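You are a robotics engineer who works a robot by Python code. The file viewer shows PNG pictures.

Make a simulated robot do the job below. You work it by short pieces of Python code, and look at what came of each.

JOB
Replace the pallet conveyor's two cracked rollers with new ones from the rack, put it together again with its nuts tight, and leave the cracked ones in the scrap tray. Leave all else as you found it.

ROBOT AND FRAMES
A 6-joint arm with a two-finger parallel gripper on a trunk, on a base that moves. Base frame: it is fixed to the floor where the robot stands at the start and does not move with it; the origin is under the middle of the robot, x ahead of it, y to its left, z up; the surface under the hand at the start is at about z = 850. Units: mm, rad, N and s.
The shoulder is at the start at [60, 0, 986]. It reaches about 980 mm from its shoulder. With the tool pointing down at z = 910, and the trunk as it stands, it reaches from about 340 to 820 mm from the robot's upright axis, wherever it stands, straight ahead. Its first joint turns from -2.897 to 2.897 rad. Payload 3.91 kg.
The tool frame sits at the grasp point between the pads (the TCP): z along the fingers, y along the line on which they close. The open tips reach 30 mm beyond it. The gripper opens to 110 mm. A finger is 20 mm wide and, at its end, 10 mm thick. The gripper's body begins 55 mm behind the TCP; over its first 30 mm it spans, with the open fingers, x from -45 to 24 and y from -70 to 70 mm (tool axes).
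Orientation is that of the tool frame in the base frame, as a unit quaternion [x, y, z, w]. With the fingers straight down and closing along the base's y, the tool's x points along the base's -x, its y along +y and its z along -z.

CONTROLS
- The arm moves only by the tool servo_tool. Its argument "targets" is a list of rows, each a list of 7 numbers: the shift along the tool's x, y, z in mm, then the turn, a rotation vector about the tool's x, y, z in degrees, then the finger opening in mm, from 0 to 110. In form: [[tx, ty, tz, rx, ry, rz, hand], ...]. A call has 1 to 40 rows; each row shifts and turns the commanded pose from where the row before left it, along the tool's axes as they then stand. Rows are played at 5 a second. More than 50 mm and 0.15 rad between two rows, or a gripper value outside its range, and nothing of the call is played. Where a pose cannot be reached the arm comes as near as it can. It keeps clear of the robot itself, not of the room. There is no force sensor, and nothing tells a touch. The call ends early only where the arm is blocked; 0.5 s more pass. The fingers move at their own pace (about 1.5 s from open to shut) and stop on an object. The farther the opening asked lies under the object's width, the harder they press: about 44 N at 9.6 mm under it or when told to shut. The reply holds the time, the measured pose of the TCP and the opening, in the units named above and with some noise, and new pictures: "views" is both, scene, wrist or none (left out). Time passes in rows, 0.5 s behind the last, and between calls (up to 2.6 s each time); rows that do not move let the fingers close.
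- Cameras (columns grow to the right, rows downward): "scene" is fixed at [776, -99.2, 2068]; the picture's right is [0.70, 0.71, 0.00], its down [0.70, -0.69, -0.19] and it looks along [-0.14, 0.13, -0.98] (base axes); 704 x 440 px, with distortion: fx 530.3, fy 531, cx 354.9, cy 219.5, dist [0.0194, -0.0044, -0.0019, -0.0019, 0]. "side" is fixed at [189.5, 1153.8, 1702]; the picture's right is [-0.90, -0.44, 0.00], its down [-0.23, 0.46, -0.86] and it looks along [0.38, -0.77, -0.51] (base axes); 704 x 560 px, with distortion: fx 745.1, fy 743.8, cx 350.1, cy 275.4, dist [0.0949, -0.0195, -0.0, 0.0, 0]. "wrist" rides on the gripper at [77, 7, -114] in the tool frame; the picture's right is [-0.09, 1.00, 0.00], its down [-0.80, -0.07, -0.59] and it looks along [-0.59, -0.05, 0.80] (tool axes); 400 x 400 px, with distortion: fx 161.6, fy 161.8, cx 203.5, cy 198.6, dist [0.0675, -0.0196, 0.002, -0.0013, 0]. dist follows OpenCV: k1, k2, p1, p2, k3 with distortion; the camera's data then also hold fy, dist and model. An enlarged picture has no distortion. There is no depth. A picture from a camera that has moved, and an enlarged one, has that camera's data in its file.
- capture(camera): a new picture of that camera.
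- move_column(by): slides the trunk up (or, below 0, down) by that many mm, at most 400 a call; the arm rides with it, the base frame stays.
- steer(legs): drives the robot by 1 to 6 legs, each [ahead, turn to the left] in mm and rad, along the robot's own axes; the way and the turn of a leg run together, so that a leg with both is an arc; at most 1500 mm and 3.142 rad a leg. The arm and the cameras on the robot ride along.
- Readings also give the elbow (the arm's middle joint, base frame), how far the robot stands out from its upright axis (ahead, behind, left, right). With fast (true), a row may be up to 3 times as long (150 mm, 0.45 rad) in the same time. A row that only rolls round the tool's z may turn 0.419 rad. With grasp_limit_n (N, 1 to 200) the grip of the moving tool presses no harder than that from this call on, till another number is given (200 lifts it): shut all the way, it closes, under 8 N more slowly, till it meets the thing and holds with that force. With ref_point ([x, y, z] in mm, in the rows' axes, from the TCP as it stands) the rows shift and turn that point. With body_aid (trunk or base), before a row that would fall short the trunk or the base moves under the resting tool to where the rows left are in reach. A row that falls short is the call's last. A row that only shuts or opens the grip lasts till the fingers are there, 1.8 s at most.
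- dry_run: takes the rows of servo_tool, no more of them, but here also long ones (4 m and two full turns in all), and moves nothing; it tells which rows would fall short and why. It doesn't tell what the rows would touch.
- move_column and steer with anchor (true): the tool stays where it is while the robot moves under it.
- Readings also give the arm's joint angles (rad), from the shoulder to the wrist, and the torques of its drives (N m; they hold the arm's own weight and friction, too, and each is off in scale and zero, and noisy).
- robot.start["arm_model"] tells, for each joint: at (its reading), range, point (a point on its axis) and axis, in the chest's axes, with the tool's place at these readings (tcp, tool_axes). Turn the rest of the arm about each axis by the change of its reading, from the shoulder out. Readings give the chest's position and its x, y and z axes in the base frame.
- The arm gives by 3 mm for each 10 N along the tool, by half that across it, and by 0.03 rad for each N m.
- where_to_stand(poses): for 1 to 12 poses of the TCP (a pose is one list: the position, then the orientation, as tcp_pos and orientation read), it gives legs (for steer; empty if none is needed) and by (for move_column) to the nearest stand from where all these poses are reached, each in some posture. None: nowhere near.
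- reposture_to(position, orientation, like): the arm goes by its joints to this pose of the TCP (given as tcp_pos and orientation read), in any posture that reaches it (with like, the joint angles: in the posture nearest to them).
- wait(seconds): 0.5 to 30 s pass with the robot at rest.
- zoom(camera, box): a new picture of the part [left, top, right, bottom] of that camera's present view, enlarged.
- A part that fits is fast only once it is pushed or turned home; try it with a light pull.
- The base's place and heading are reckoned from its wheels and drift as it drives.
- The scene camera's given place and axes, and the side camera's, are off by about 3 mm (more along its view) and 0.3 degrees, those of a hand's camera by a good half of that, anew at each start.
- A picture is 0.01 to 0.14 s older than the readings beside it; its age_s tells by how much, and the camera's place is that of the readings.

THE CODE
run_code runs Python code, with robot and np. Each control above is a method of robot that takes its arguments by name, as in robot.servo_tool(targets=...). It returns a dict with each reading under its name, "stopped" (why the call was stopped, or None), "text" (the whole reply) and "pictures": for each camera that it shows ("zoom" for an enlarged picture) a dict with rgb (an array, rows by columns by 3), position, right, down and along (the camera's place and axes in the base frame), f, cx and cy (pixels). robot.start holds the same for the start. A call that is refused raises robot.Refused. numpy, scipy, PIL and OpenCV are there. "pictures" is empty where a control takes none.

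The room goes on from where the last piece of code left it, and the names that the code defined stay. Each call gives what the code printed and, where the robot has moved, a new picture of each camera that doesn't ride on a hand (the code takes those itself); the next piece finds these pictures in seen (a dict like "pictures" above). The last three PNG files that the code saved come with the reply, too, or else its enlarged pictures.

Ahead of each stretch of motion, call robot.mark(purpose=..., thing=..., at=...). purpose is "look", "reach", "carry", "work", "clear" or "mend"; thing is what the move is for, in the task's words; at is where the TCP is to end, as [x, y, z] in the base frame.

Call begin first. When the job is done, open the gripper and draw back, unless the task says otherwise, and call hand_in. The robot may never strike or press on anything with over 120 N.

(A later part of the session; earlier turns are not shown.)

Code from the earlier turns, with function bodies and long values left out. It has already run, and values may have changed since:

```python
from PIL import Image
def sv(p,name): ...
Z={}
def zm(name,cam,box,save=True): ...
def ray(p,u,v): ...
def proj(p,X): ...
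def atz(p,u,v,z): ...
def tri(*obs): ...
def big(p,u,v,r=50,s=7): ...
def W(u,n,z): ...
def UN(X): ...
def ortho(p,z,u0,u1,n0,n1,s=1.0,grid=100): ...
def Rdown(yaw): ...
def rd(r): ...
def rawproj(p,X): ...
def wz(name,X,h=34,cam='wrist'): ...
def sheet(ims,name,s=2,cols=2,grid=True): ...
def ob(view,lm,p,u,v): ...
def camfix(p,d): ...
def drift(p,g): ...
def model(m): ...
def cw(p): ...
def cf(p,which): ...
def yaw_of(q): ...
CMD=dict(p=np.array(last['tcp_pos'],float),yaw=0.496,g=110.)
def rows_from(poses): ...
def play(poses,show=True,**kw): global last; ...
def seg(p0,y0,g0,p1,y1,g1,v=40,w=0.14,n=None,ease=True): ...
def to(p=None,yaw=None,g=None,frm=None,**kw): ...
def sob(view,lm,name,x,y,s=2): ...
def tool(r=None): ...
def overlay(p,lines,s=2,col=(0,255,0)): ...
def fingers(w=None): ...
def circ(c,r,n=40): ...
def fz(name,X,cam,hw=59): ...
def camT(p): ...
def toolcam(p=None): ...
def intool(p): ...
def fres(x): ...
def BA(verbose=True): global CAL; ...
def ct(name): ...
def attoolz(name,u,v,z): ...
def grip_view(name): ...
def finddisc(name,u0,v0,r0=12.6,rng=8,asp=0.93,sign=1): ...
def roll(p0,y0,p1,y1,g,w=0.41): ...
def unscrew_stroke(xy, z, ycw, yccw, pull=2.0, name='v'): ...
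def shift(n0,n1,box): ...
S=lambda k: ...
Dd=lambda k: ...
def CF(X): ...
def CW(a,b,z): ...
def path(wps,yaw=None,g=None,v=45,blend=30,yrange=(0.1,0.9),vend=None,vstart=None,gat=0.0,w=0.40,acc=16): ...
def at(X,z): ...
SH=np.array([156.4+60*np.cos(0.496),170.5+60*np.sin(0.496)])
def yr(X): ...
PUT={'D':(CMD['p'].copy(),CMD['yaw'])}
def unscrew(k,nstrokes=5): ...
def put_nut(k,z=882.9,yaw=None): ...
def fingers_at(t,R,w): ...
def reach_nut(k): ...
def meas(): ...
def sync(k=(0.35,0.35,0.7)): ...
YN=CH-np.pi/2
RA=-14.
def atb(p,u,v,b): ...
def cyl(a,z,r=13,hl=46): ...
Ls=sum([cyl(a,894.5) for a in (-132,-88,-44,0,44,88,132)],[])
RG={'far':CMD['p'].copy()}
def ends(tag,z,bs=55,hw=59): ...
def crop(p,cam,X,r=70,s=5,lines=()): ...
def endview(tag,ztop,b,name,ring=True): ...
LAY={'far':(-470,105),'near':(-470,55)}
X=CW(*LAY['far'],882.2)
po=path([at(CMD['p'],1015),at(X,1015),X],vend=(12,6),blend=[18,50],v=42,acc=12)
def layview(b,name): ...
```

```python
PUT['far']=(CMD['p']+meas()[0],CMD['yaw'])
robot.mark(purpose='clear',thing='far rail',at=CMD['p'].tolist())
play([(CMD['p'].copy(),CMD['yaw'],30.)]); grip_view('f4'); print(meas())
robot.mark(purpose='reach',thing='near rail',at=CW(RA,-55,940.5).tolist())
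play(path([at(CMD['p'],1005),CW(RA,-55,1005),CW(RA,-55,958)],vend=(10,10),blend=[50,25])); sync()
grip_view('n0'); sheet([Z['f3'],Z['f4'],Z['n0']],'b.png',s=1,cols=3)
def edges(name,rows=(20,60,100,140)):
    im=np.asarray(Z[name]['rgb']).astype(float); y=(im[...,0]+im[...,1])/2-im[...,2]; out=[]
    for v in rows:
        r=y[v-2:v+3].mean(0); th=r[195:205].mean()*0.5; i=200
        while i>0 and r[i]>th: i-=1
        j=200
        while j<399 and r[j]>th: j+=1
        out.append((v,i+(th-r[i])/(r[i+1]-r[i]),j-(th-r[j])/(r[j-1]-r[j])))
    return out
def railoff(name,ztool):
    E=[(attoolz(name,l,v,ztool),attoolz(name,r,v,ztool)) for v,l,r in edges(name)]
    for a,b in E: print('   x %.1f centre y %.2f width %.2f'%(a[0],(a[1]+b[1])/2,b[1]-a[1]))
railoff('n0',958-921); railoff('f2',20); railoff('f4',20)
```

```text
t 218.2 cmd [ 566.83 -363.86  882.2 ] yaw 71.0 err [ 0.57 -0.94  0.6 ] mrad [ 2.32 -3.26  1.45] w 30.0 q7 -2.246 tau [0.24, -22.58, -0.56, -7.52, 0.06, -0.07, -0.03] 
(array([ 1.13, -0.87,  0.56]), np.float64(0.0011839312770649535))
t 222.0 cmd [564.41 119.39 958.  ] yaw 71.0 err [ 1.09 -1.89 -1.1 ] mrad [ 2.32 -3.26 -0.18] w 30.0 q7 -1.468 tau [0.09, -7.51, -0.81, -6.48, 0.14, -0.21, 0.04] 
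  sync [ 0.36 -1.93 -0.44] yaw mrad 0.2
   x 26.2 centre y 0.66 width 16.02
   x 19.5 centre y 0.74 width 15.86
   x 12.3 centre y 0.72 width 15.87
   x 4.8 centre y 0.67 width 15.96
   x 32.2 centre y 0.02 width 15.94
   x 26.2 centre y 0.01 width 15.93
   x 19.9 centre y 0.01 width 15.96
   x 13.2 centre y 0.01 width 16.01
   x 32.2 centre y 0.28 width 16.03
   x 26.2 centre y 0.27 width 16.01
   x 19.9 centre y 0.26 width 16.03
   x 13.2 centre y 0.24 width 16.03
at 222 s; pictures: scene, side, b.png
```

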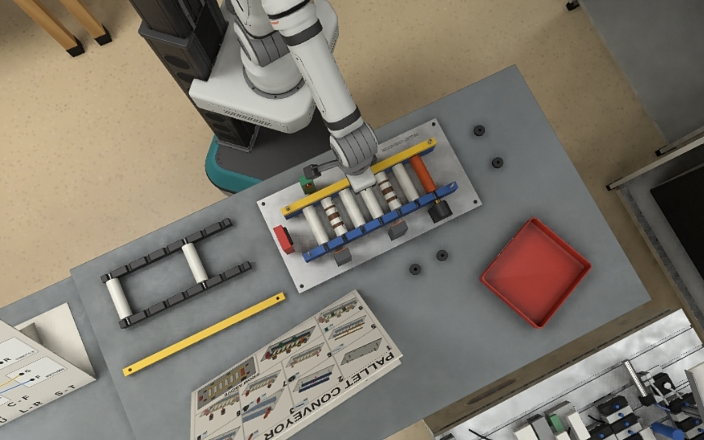

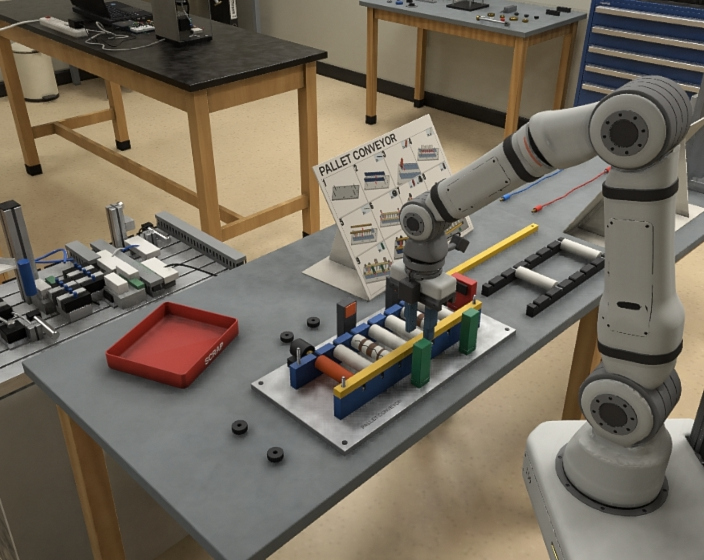

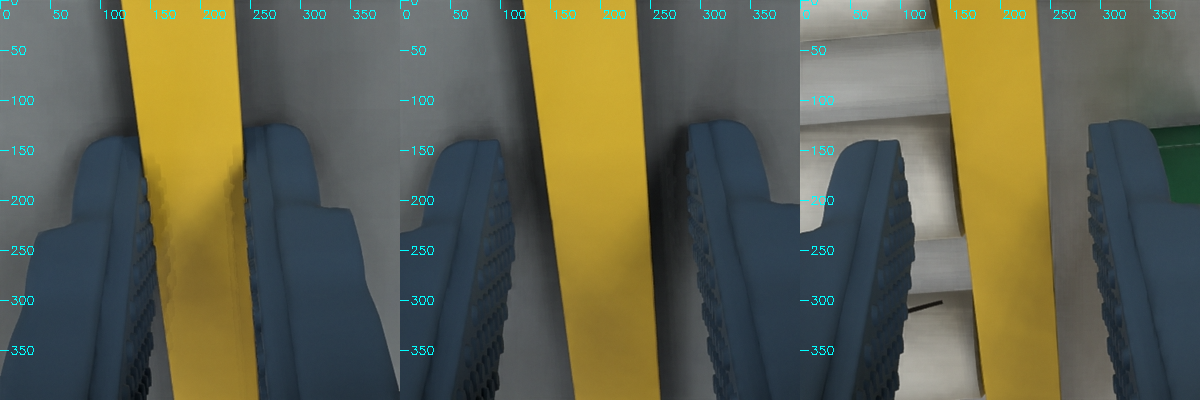

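```python
sync((0.5,0.5,0.3))
X=at(CMD['p'],940.8)+Rdown(CMD['yaw'])@np.array([0,0.7,0]); X=X+CAL['u']*(RA-CF(X)[0]); print(CF(X))
play(to(X,v=10)+[(X,CMD['yaw'],0.)]); print(meas()); RG['near']=CMD['p'].copy(); grip_view('n1')
endview('na',921,-55,'a.png')
robot.mark(purpose='carry',thing='near rail',at=CW(*LAY['near'],882).tolist())
play(to(at(CMD['p'],978.5),v=8)); print(meas())
endview('nb',921+978.5-940.8,-55,'b.png'); grip_view('n2'); railoff('n2',20)
```

```text
sync [ 0.23 -1.26 -0.13] yaw mrad 0.2
[-14.   -55.05 940.8 ]
t 223.7 cmd [564.37 119.41 940.8 ] yaw 71.0 err [0.73 1.39 0.3 ] mrad [ 2.32 -3.26  1.45] w 15.2 q7 -1.464 tau [0.9, -8.64, -0.88, -6.03, 0.12, -0.16, -0.02] 
(array([ 0.55,  1.26, -0.34]), np.float64(0.001328453819205766))
t 225.5 cmd [564.37 119.41 978.5 ] yaw 71.0 err [-0.47  1.29 -0.7 ] mrad [ 2.32 -3.26  1.45] w 15.2 q7 -1.463 tau [0.71, -8.45, -0.68, -7.28, 0.1, -0.07, 0.03] 
(array([-0.65,  0.91, -0.26]), np.float64(0.000991281096516028))
   x 32.2 centre y 0.08 width 15.86
   x 26.2 centre y 0.06 width 15.86
   x 19.9 centre y 0.04 width 15.90
   x 13.2 centre y 0.01 width 15.92
at 225 s; pictures: scene, side, a.png, b.png
```

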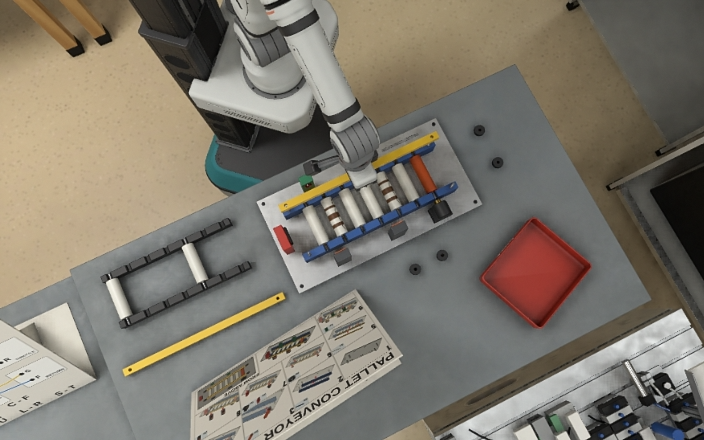

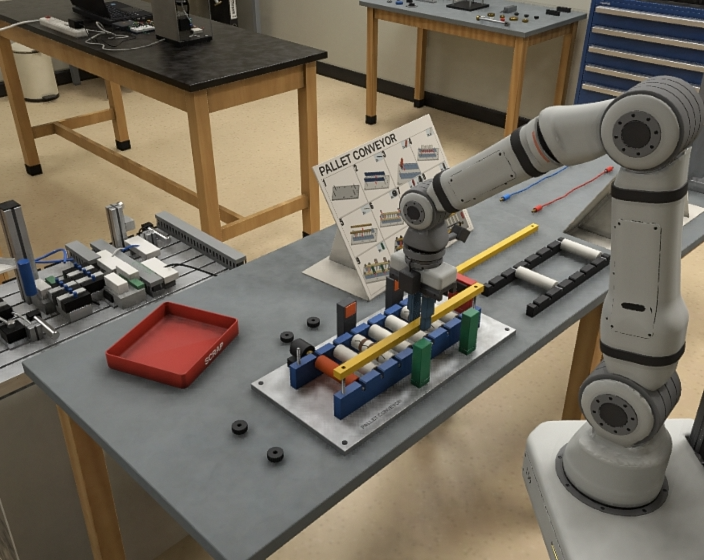

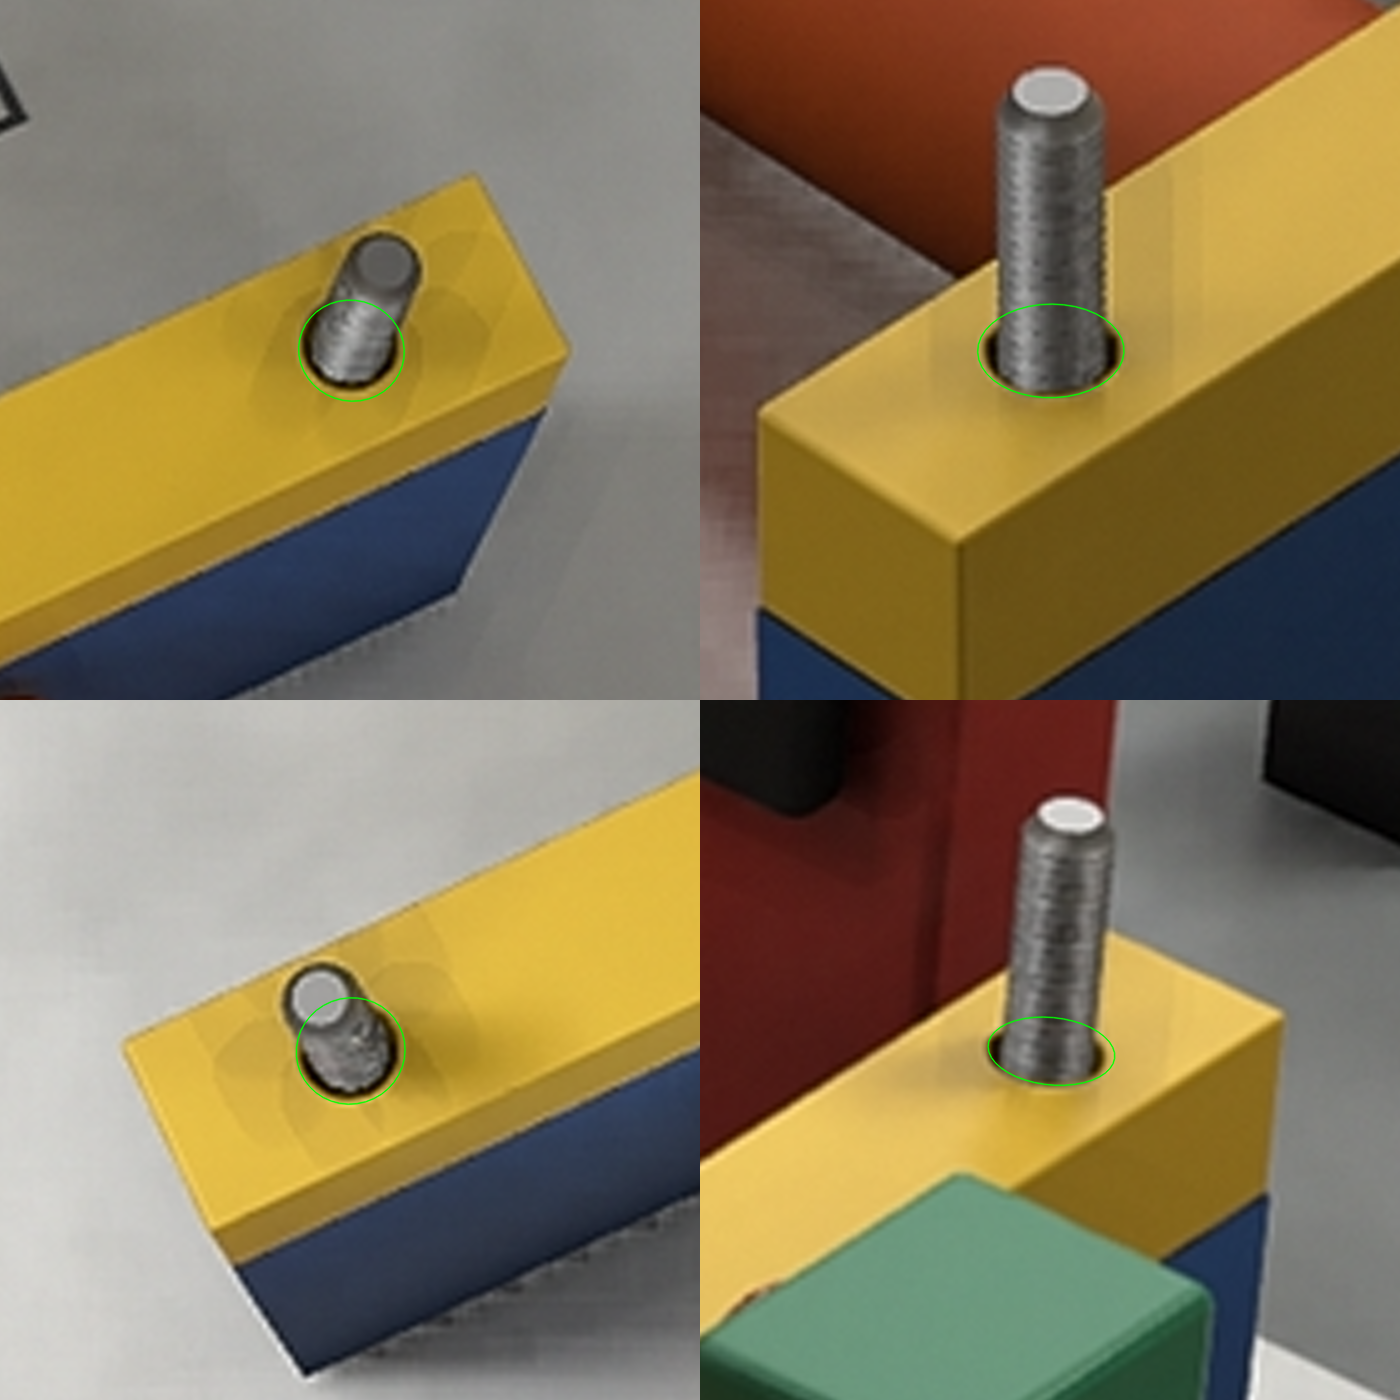

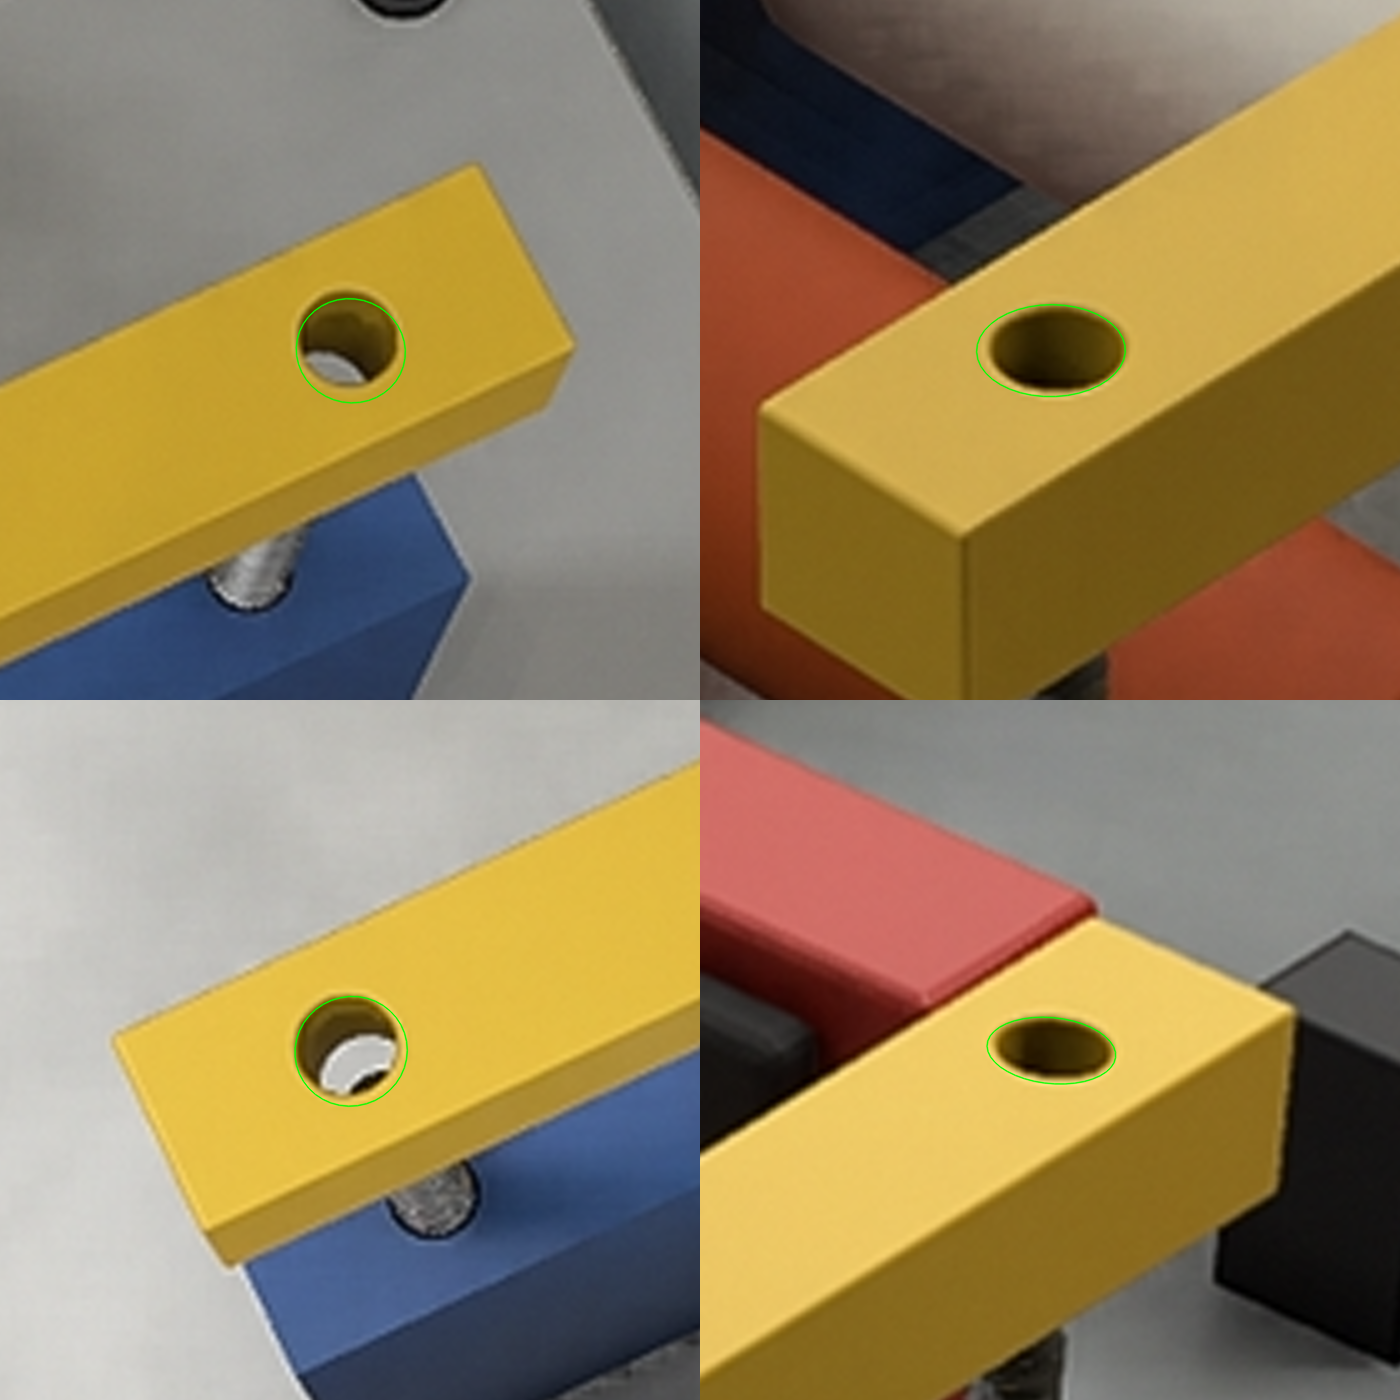

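```python
sync((0.6,0.6,0.3))
X=CW(*LAY['near'],881.6)
play(path([at(CMD['p'],1015),at(X,1015),X],vend=(12,6),blend=[18,50],v=42,acc=12)); print(meas())
layview(55,'a.png'); grip_view('n3')
PUT['near']=(CMD['p']+meas()[0],CMD['yaw'])
# open conveyor, seen from the fixed cameras
p=fz('o1',CW(-90,0,900),'side',70); Image.fromarray(overlay(p,cyl(-89.5,895.3,12.5,45))).save('b.png')
p=fz('o2',CW(-20,0,900),'scene',75); Image.fromarray(overlay(p,cyl(-89.5,895.3,12.5,45)+cyl(45.5,895.3,12.5,45))).save('c.png')
```

```text
sync [-0.65  0.91 -0.26] yaw mrad 1.0
t 229.5 cmd [ 519.57 -347.54  881.6 ] yaw 71.0 err [ 1.43 -0.56  2.5 ] mrad [ 2.32 -3.26  1.45] w 15.2 q7 -2.297 tau [0.51, -19.94, -0.39, -6.64, -0.17, -0.13, 0.01] 
(array([ 1.77, -0.36,  1.84]), np.float64(0.0012251562496017332))
at 229 s; pictures: scene, side, a.png, b.png, c.png
```

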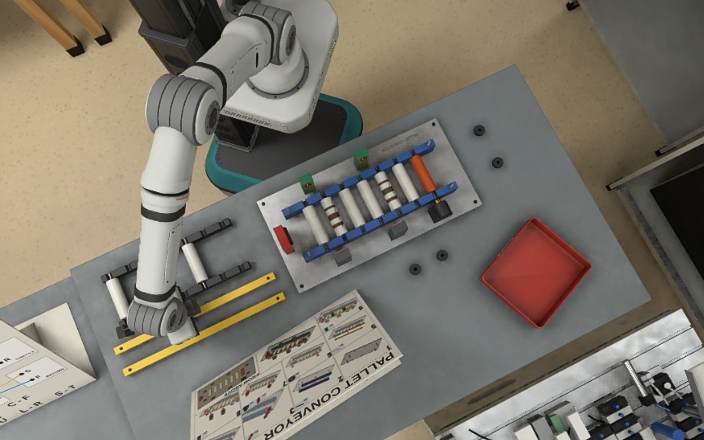

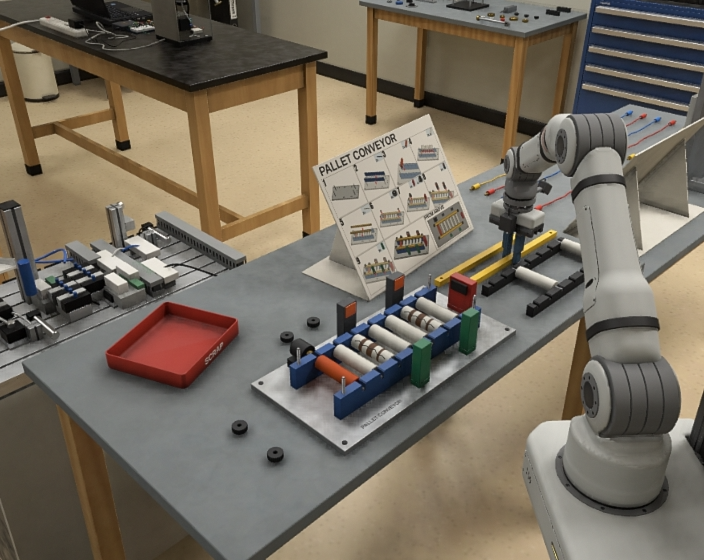

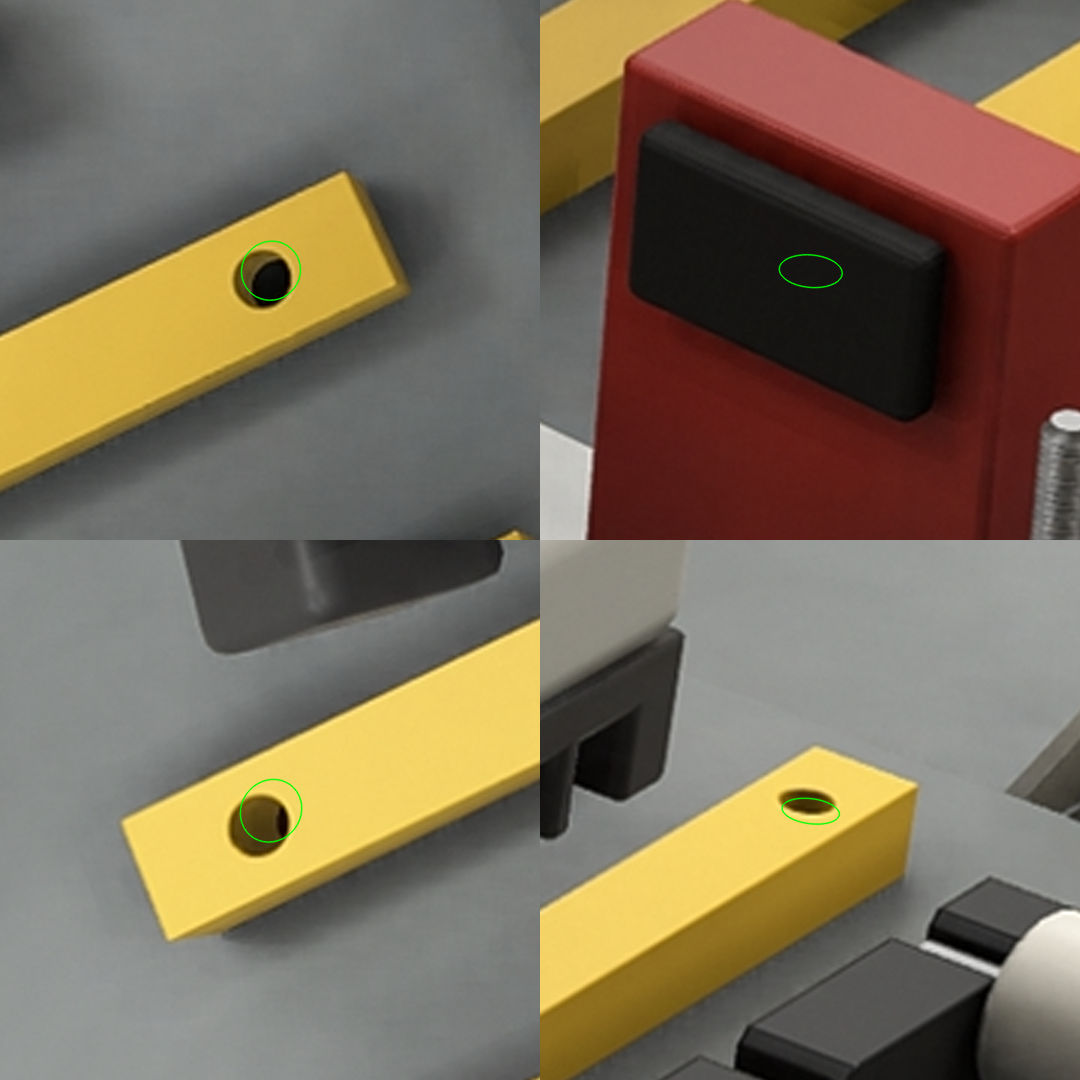

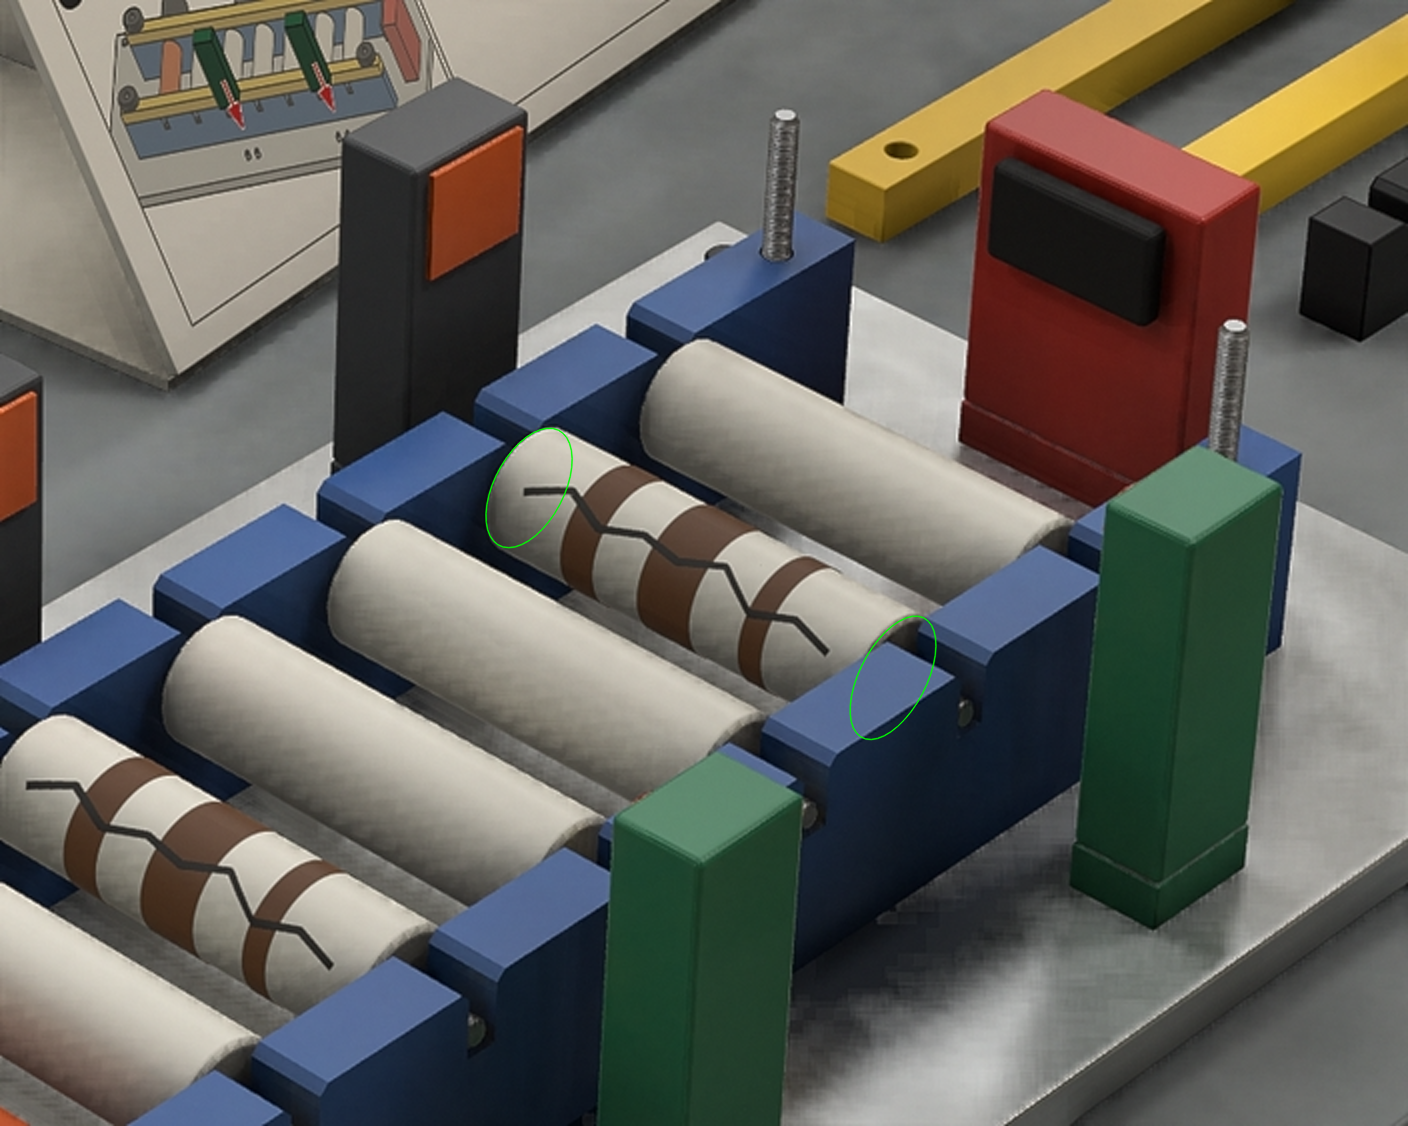

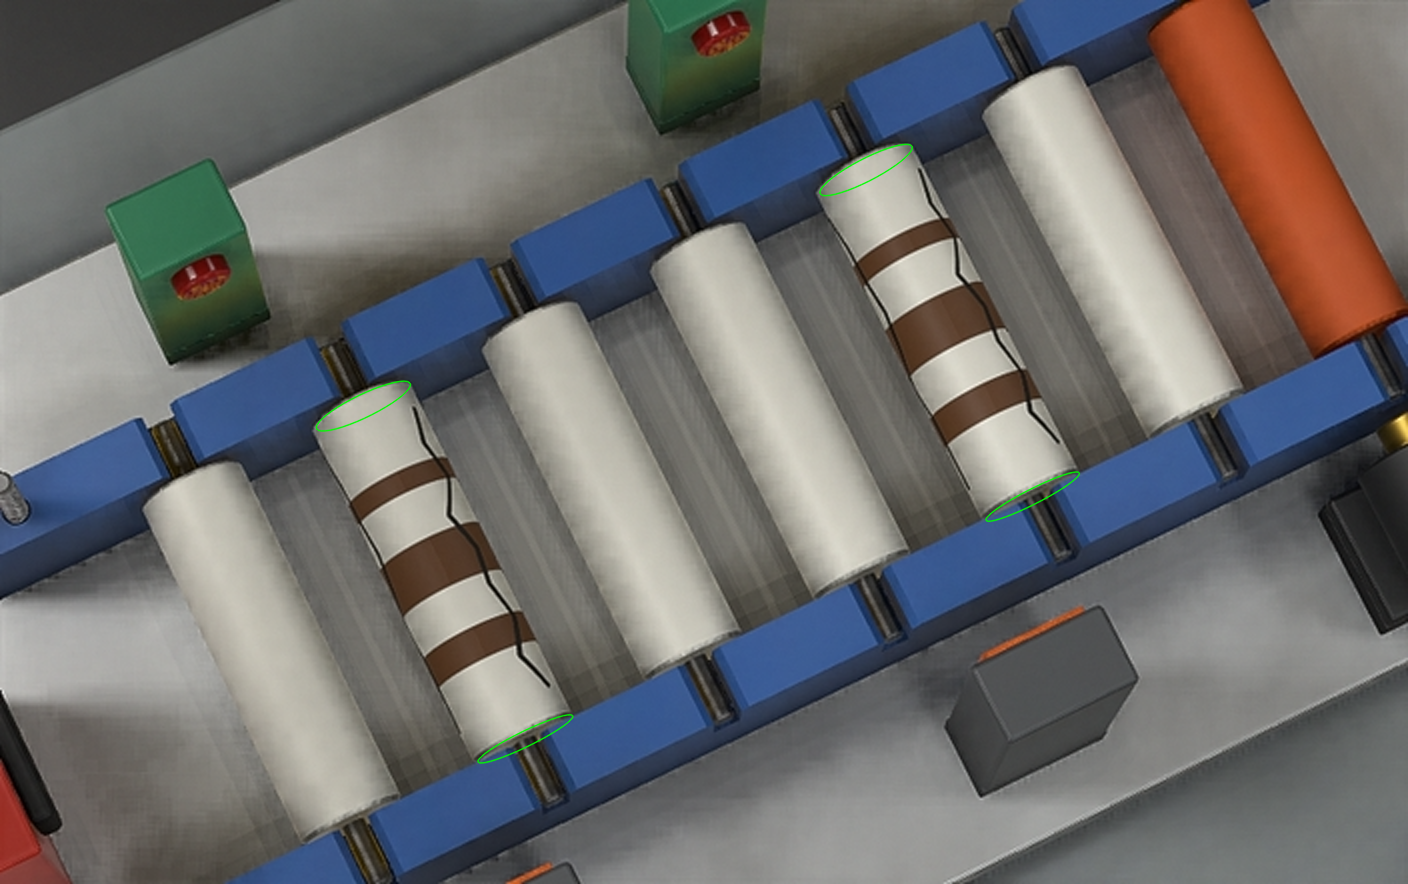

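```python
a=fz('t1',CW(268,295,870),'scene',100); b=fz('t2',CW(268,295,870),'side',85)
Image.fromarray(np.vstack([a['rgb'],b['rgb']])).save('a.png')
Ls=cyl(-419,872,12.5,45)
def cylc(a,b,z,r=12.5,hl=45):
    t=np.linspace(0,2*np.pi,40)
    return [np.array([CW(a+r*np.cos(x),b+s,z+r*np.sin(x)) for x in t]) for s in(-hl,hl)]+[np.array([CW(a,b-62,z),CW(a,b+62,z)])]
Ls=cylc(-419,-45,871)+cylc(-599,-45,871)
Image.fromarray(np.vstack([overlay(S('rs'),Ls),overlay(S('rs2'),Ls)])).save('b.png'); Image.fromarray(overlay(Dd('rd'),Ls)).save('c.png')
```

```text
at 229 s; pictures: a.png, b.png, c.png
```

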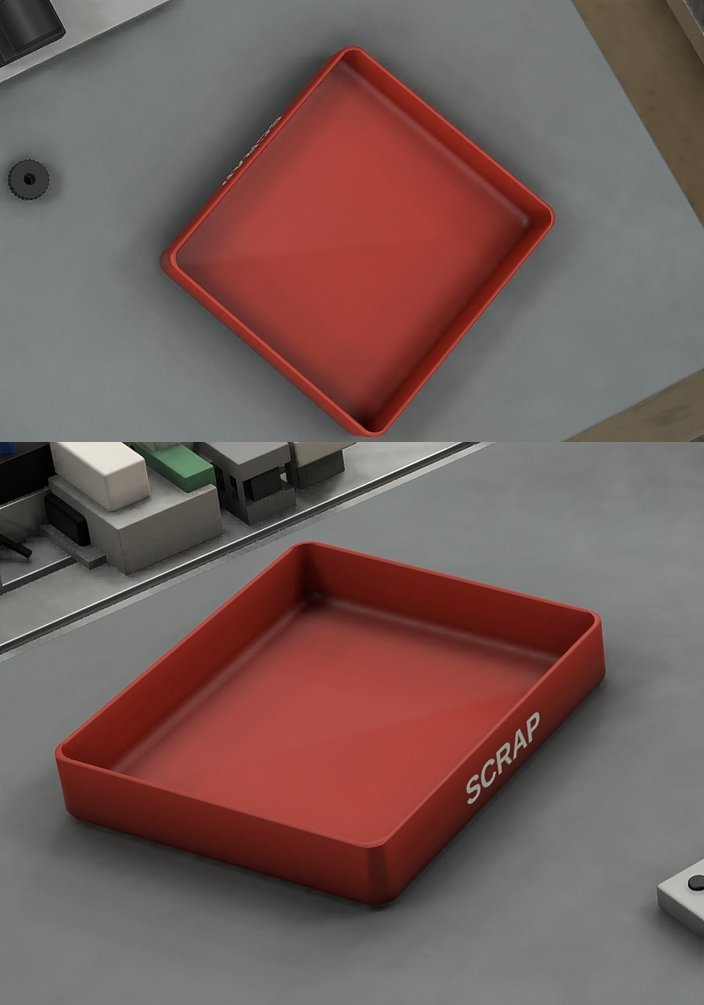

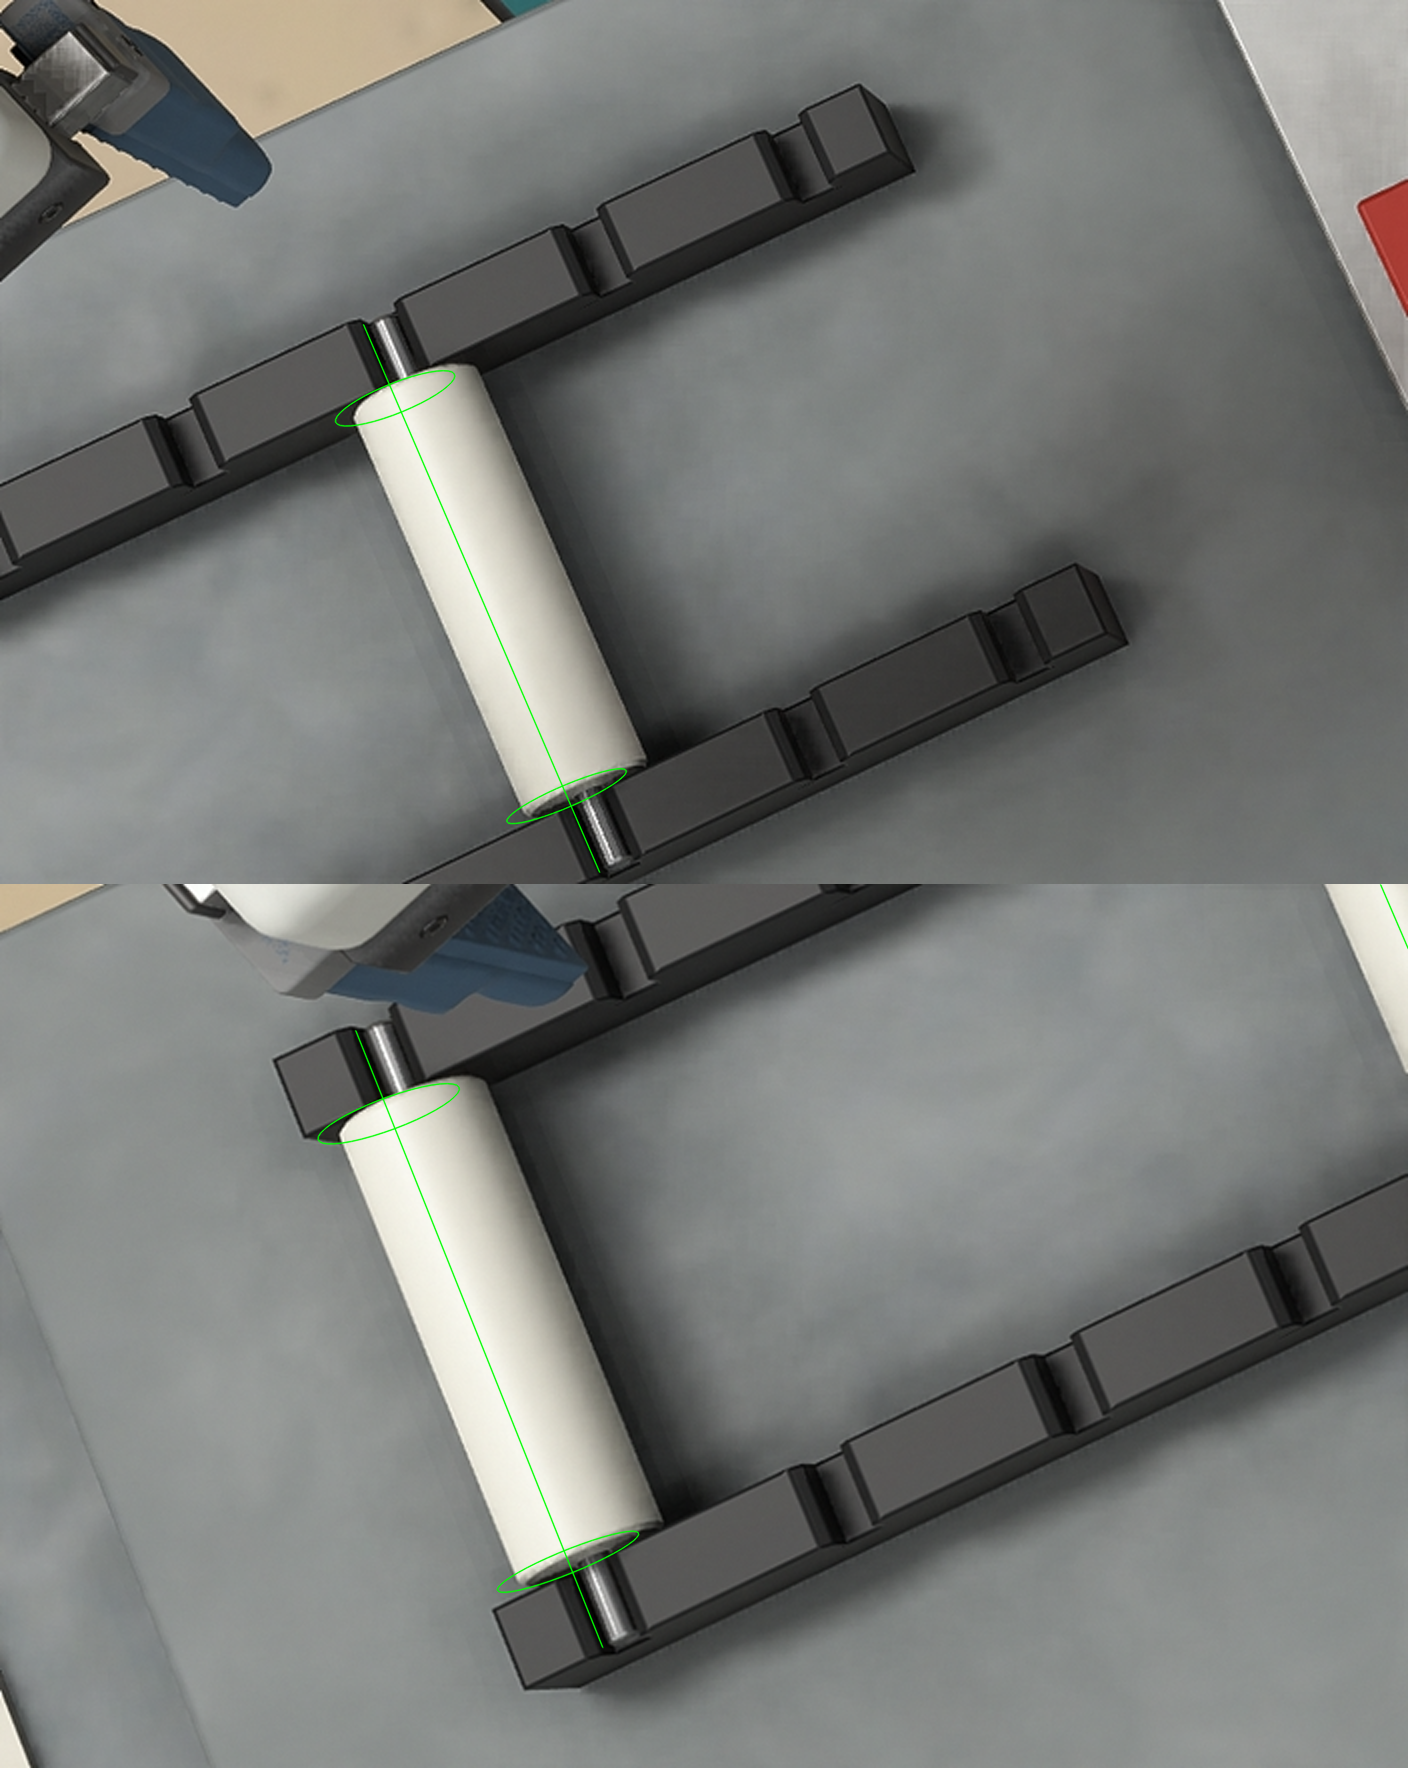

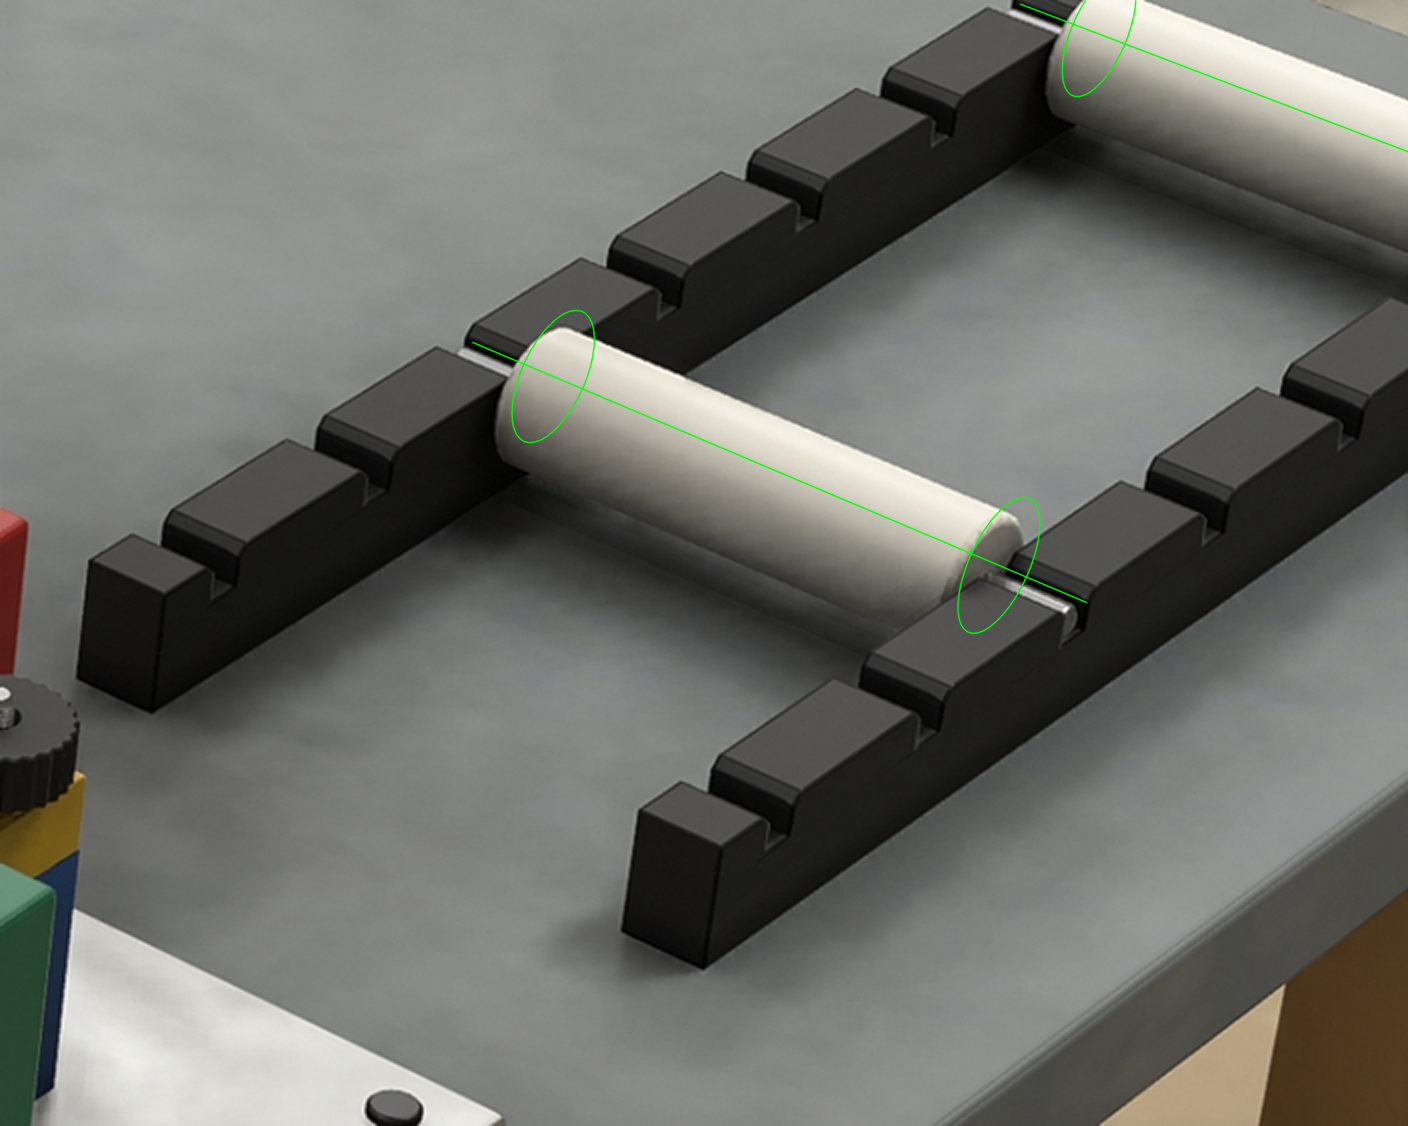

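```python
TC=[]
for s_,d_ in [((352,47),(374,406)),((553,216),(56,310)),((372,436),(303,101)),((171,258),(600,172))]:
    X,e=tri((S('t1'),*s_),(Dd('t2'),*d_)); TC.append(X); print(X,CF(X),e)
TC=np.array(TC); tc=TC.mean(0); tl=(TC[0]+TC[1]-TC[2]-TC[3])/2; ts=(TC[1]+TC[2]-TC[0]-TC[3])/2
print(tc,np.linalg.norm(tl),np.linalg.norm(ts),np.degrees(np.arctan2(ts[1],ts[0])),np.linalg.norm(tc[:2]-SH))
robot.mark(purpose='clear',thing='near rail',at=CMD['p'].tolist())
play([(CMD['p'].copy(),CMD['yaw'],33.)]); grip_view('n4'); railoff('n4',20)
robot.mark(purpose='reach',thing='cracked roller',at=CW(-89.7,0,918).tolist())
play(path([at(CMD['p'],1005),CW(-89.7,0,1005),CW(-89.7,0,950)],yaw=YN,yrange=(60,-35),vend=(10,10),blend=[50,25])); print(meas())
zm('k1','wrist',[140,90,268,218],False)
Image.fromarray(overlay(cw('k1'),cylc(-89.7,0,895.3),3)).save('a.png')
```

```text
[911.3  351.08 883.4 ] [318.21 197.28 883.4 ] [0.01, 0.01]
[1073.51  359.21  885.4 ] [378.83 347.96 885.4 ] [0.39, 0.39]
[1083.44  176.04  883.85] [208.94 417.12 883.85] [0.7, 0.7]
[920.16 167.87 886.42] [147.92 265.45 886.42] [0.01, 0.01]
[997.1  263.55 884.77] 183.4335453327835 162.95365359291628 2.866593376883603 790.567181486932
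t 230.2 cmd [ 519.57 -347.54  881.6 ] yaw 71.0 err [-0.47  0.64  0.6 ] mrad [ 2.32 -3.26  1.45] w 33.3 q7 -2.297 tau [0.4, -21.24, -0.64, -7.24, 0.01, -0.13, 0.04] 
   x 32.3 centre y -0.77 width 16.10
   x 26.3 centre y -0.78 width 16.08
   x 20.0 centre y -0.79 width 16.09
   x 13.3 centre y -0.82 width 16.10
t 234.1 cmd [591.69  29.89 950.  ] yaw -19.0 err [ 0.01 -0.29 -0.5 ] mrad [-0.66 -3.95  0.83] w 33.3 q7 -0.089 tau [0.18, -11.31, -0.67, -6.24, 0.12, -0.08, 0.07] 
(array([-0.14, -0.03, -0.15]), np.float64(0.0008053395318099454))
at 234 s; pictures: scene, side, a.png
```

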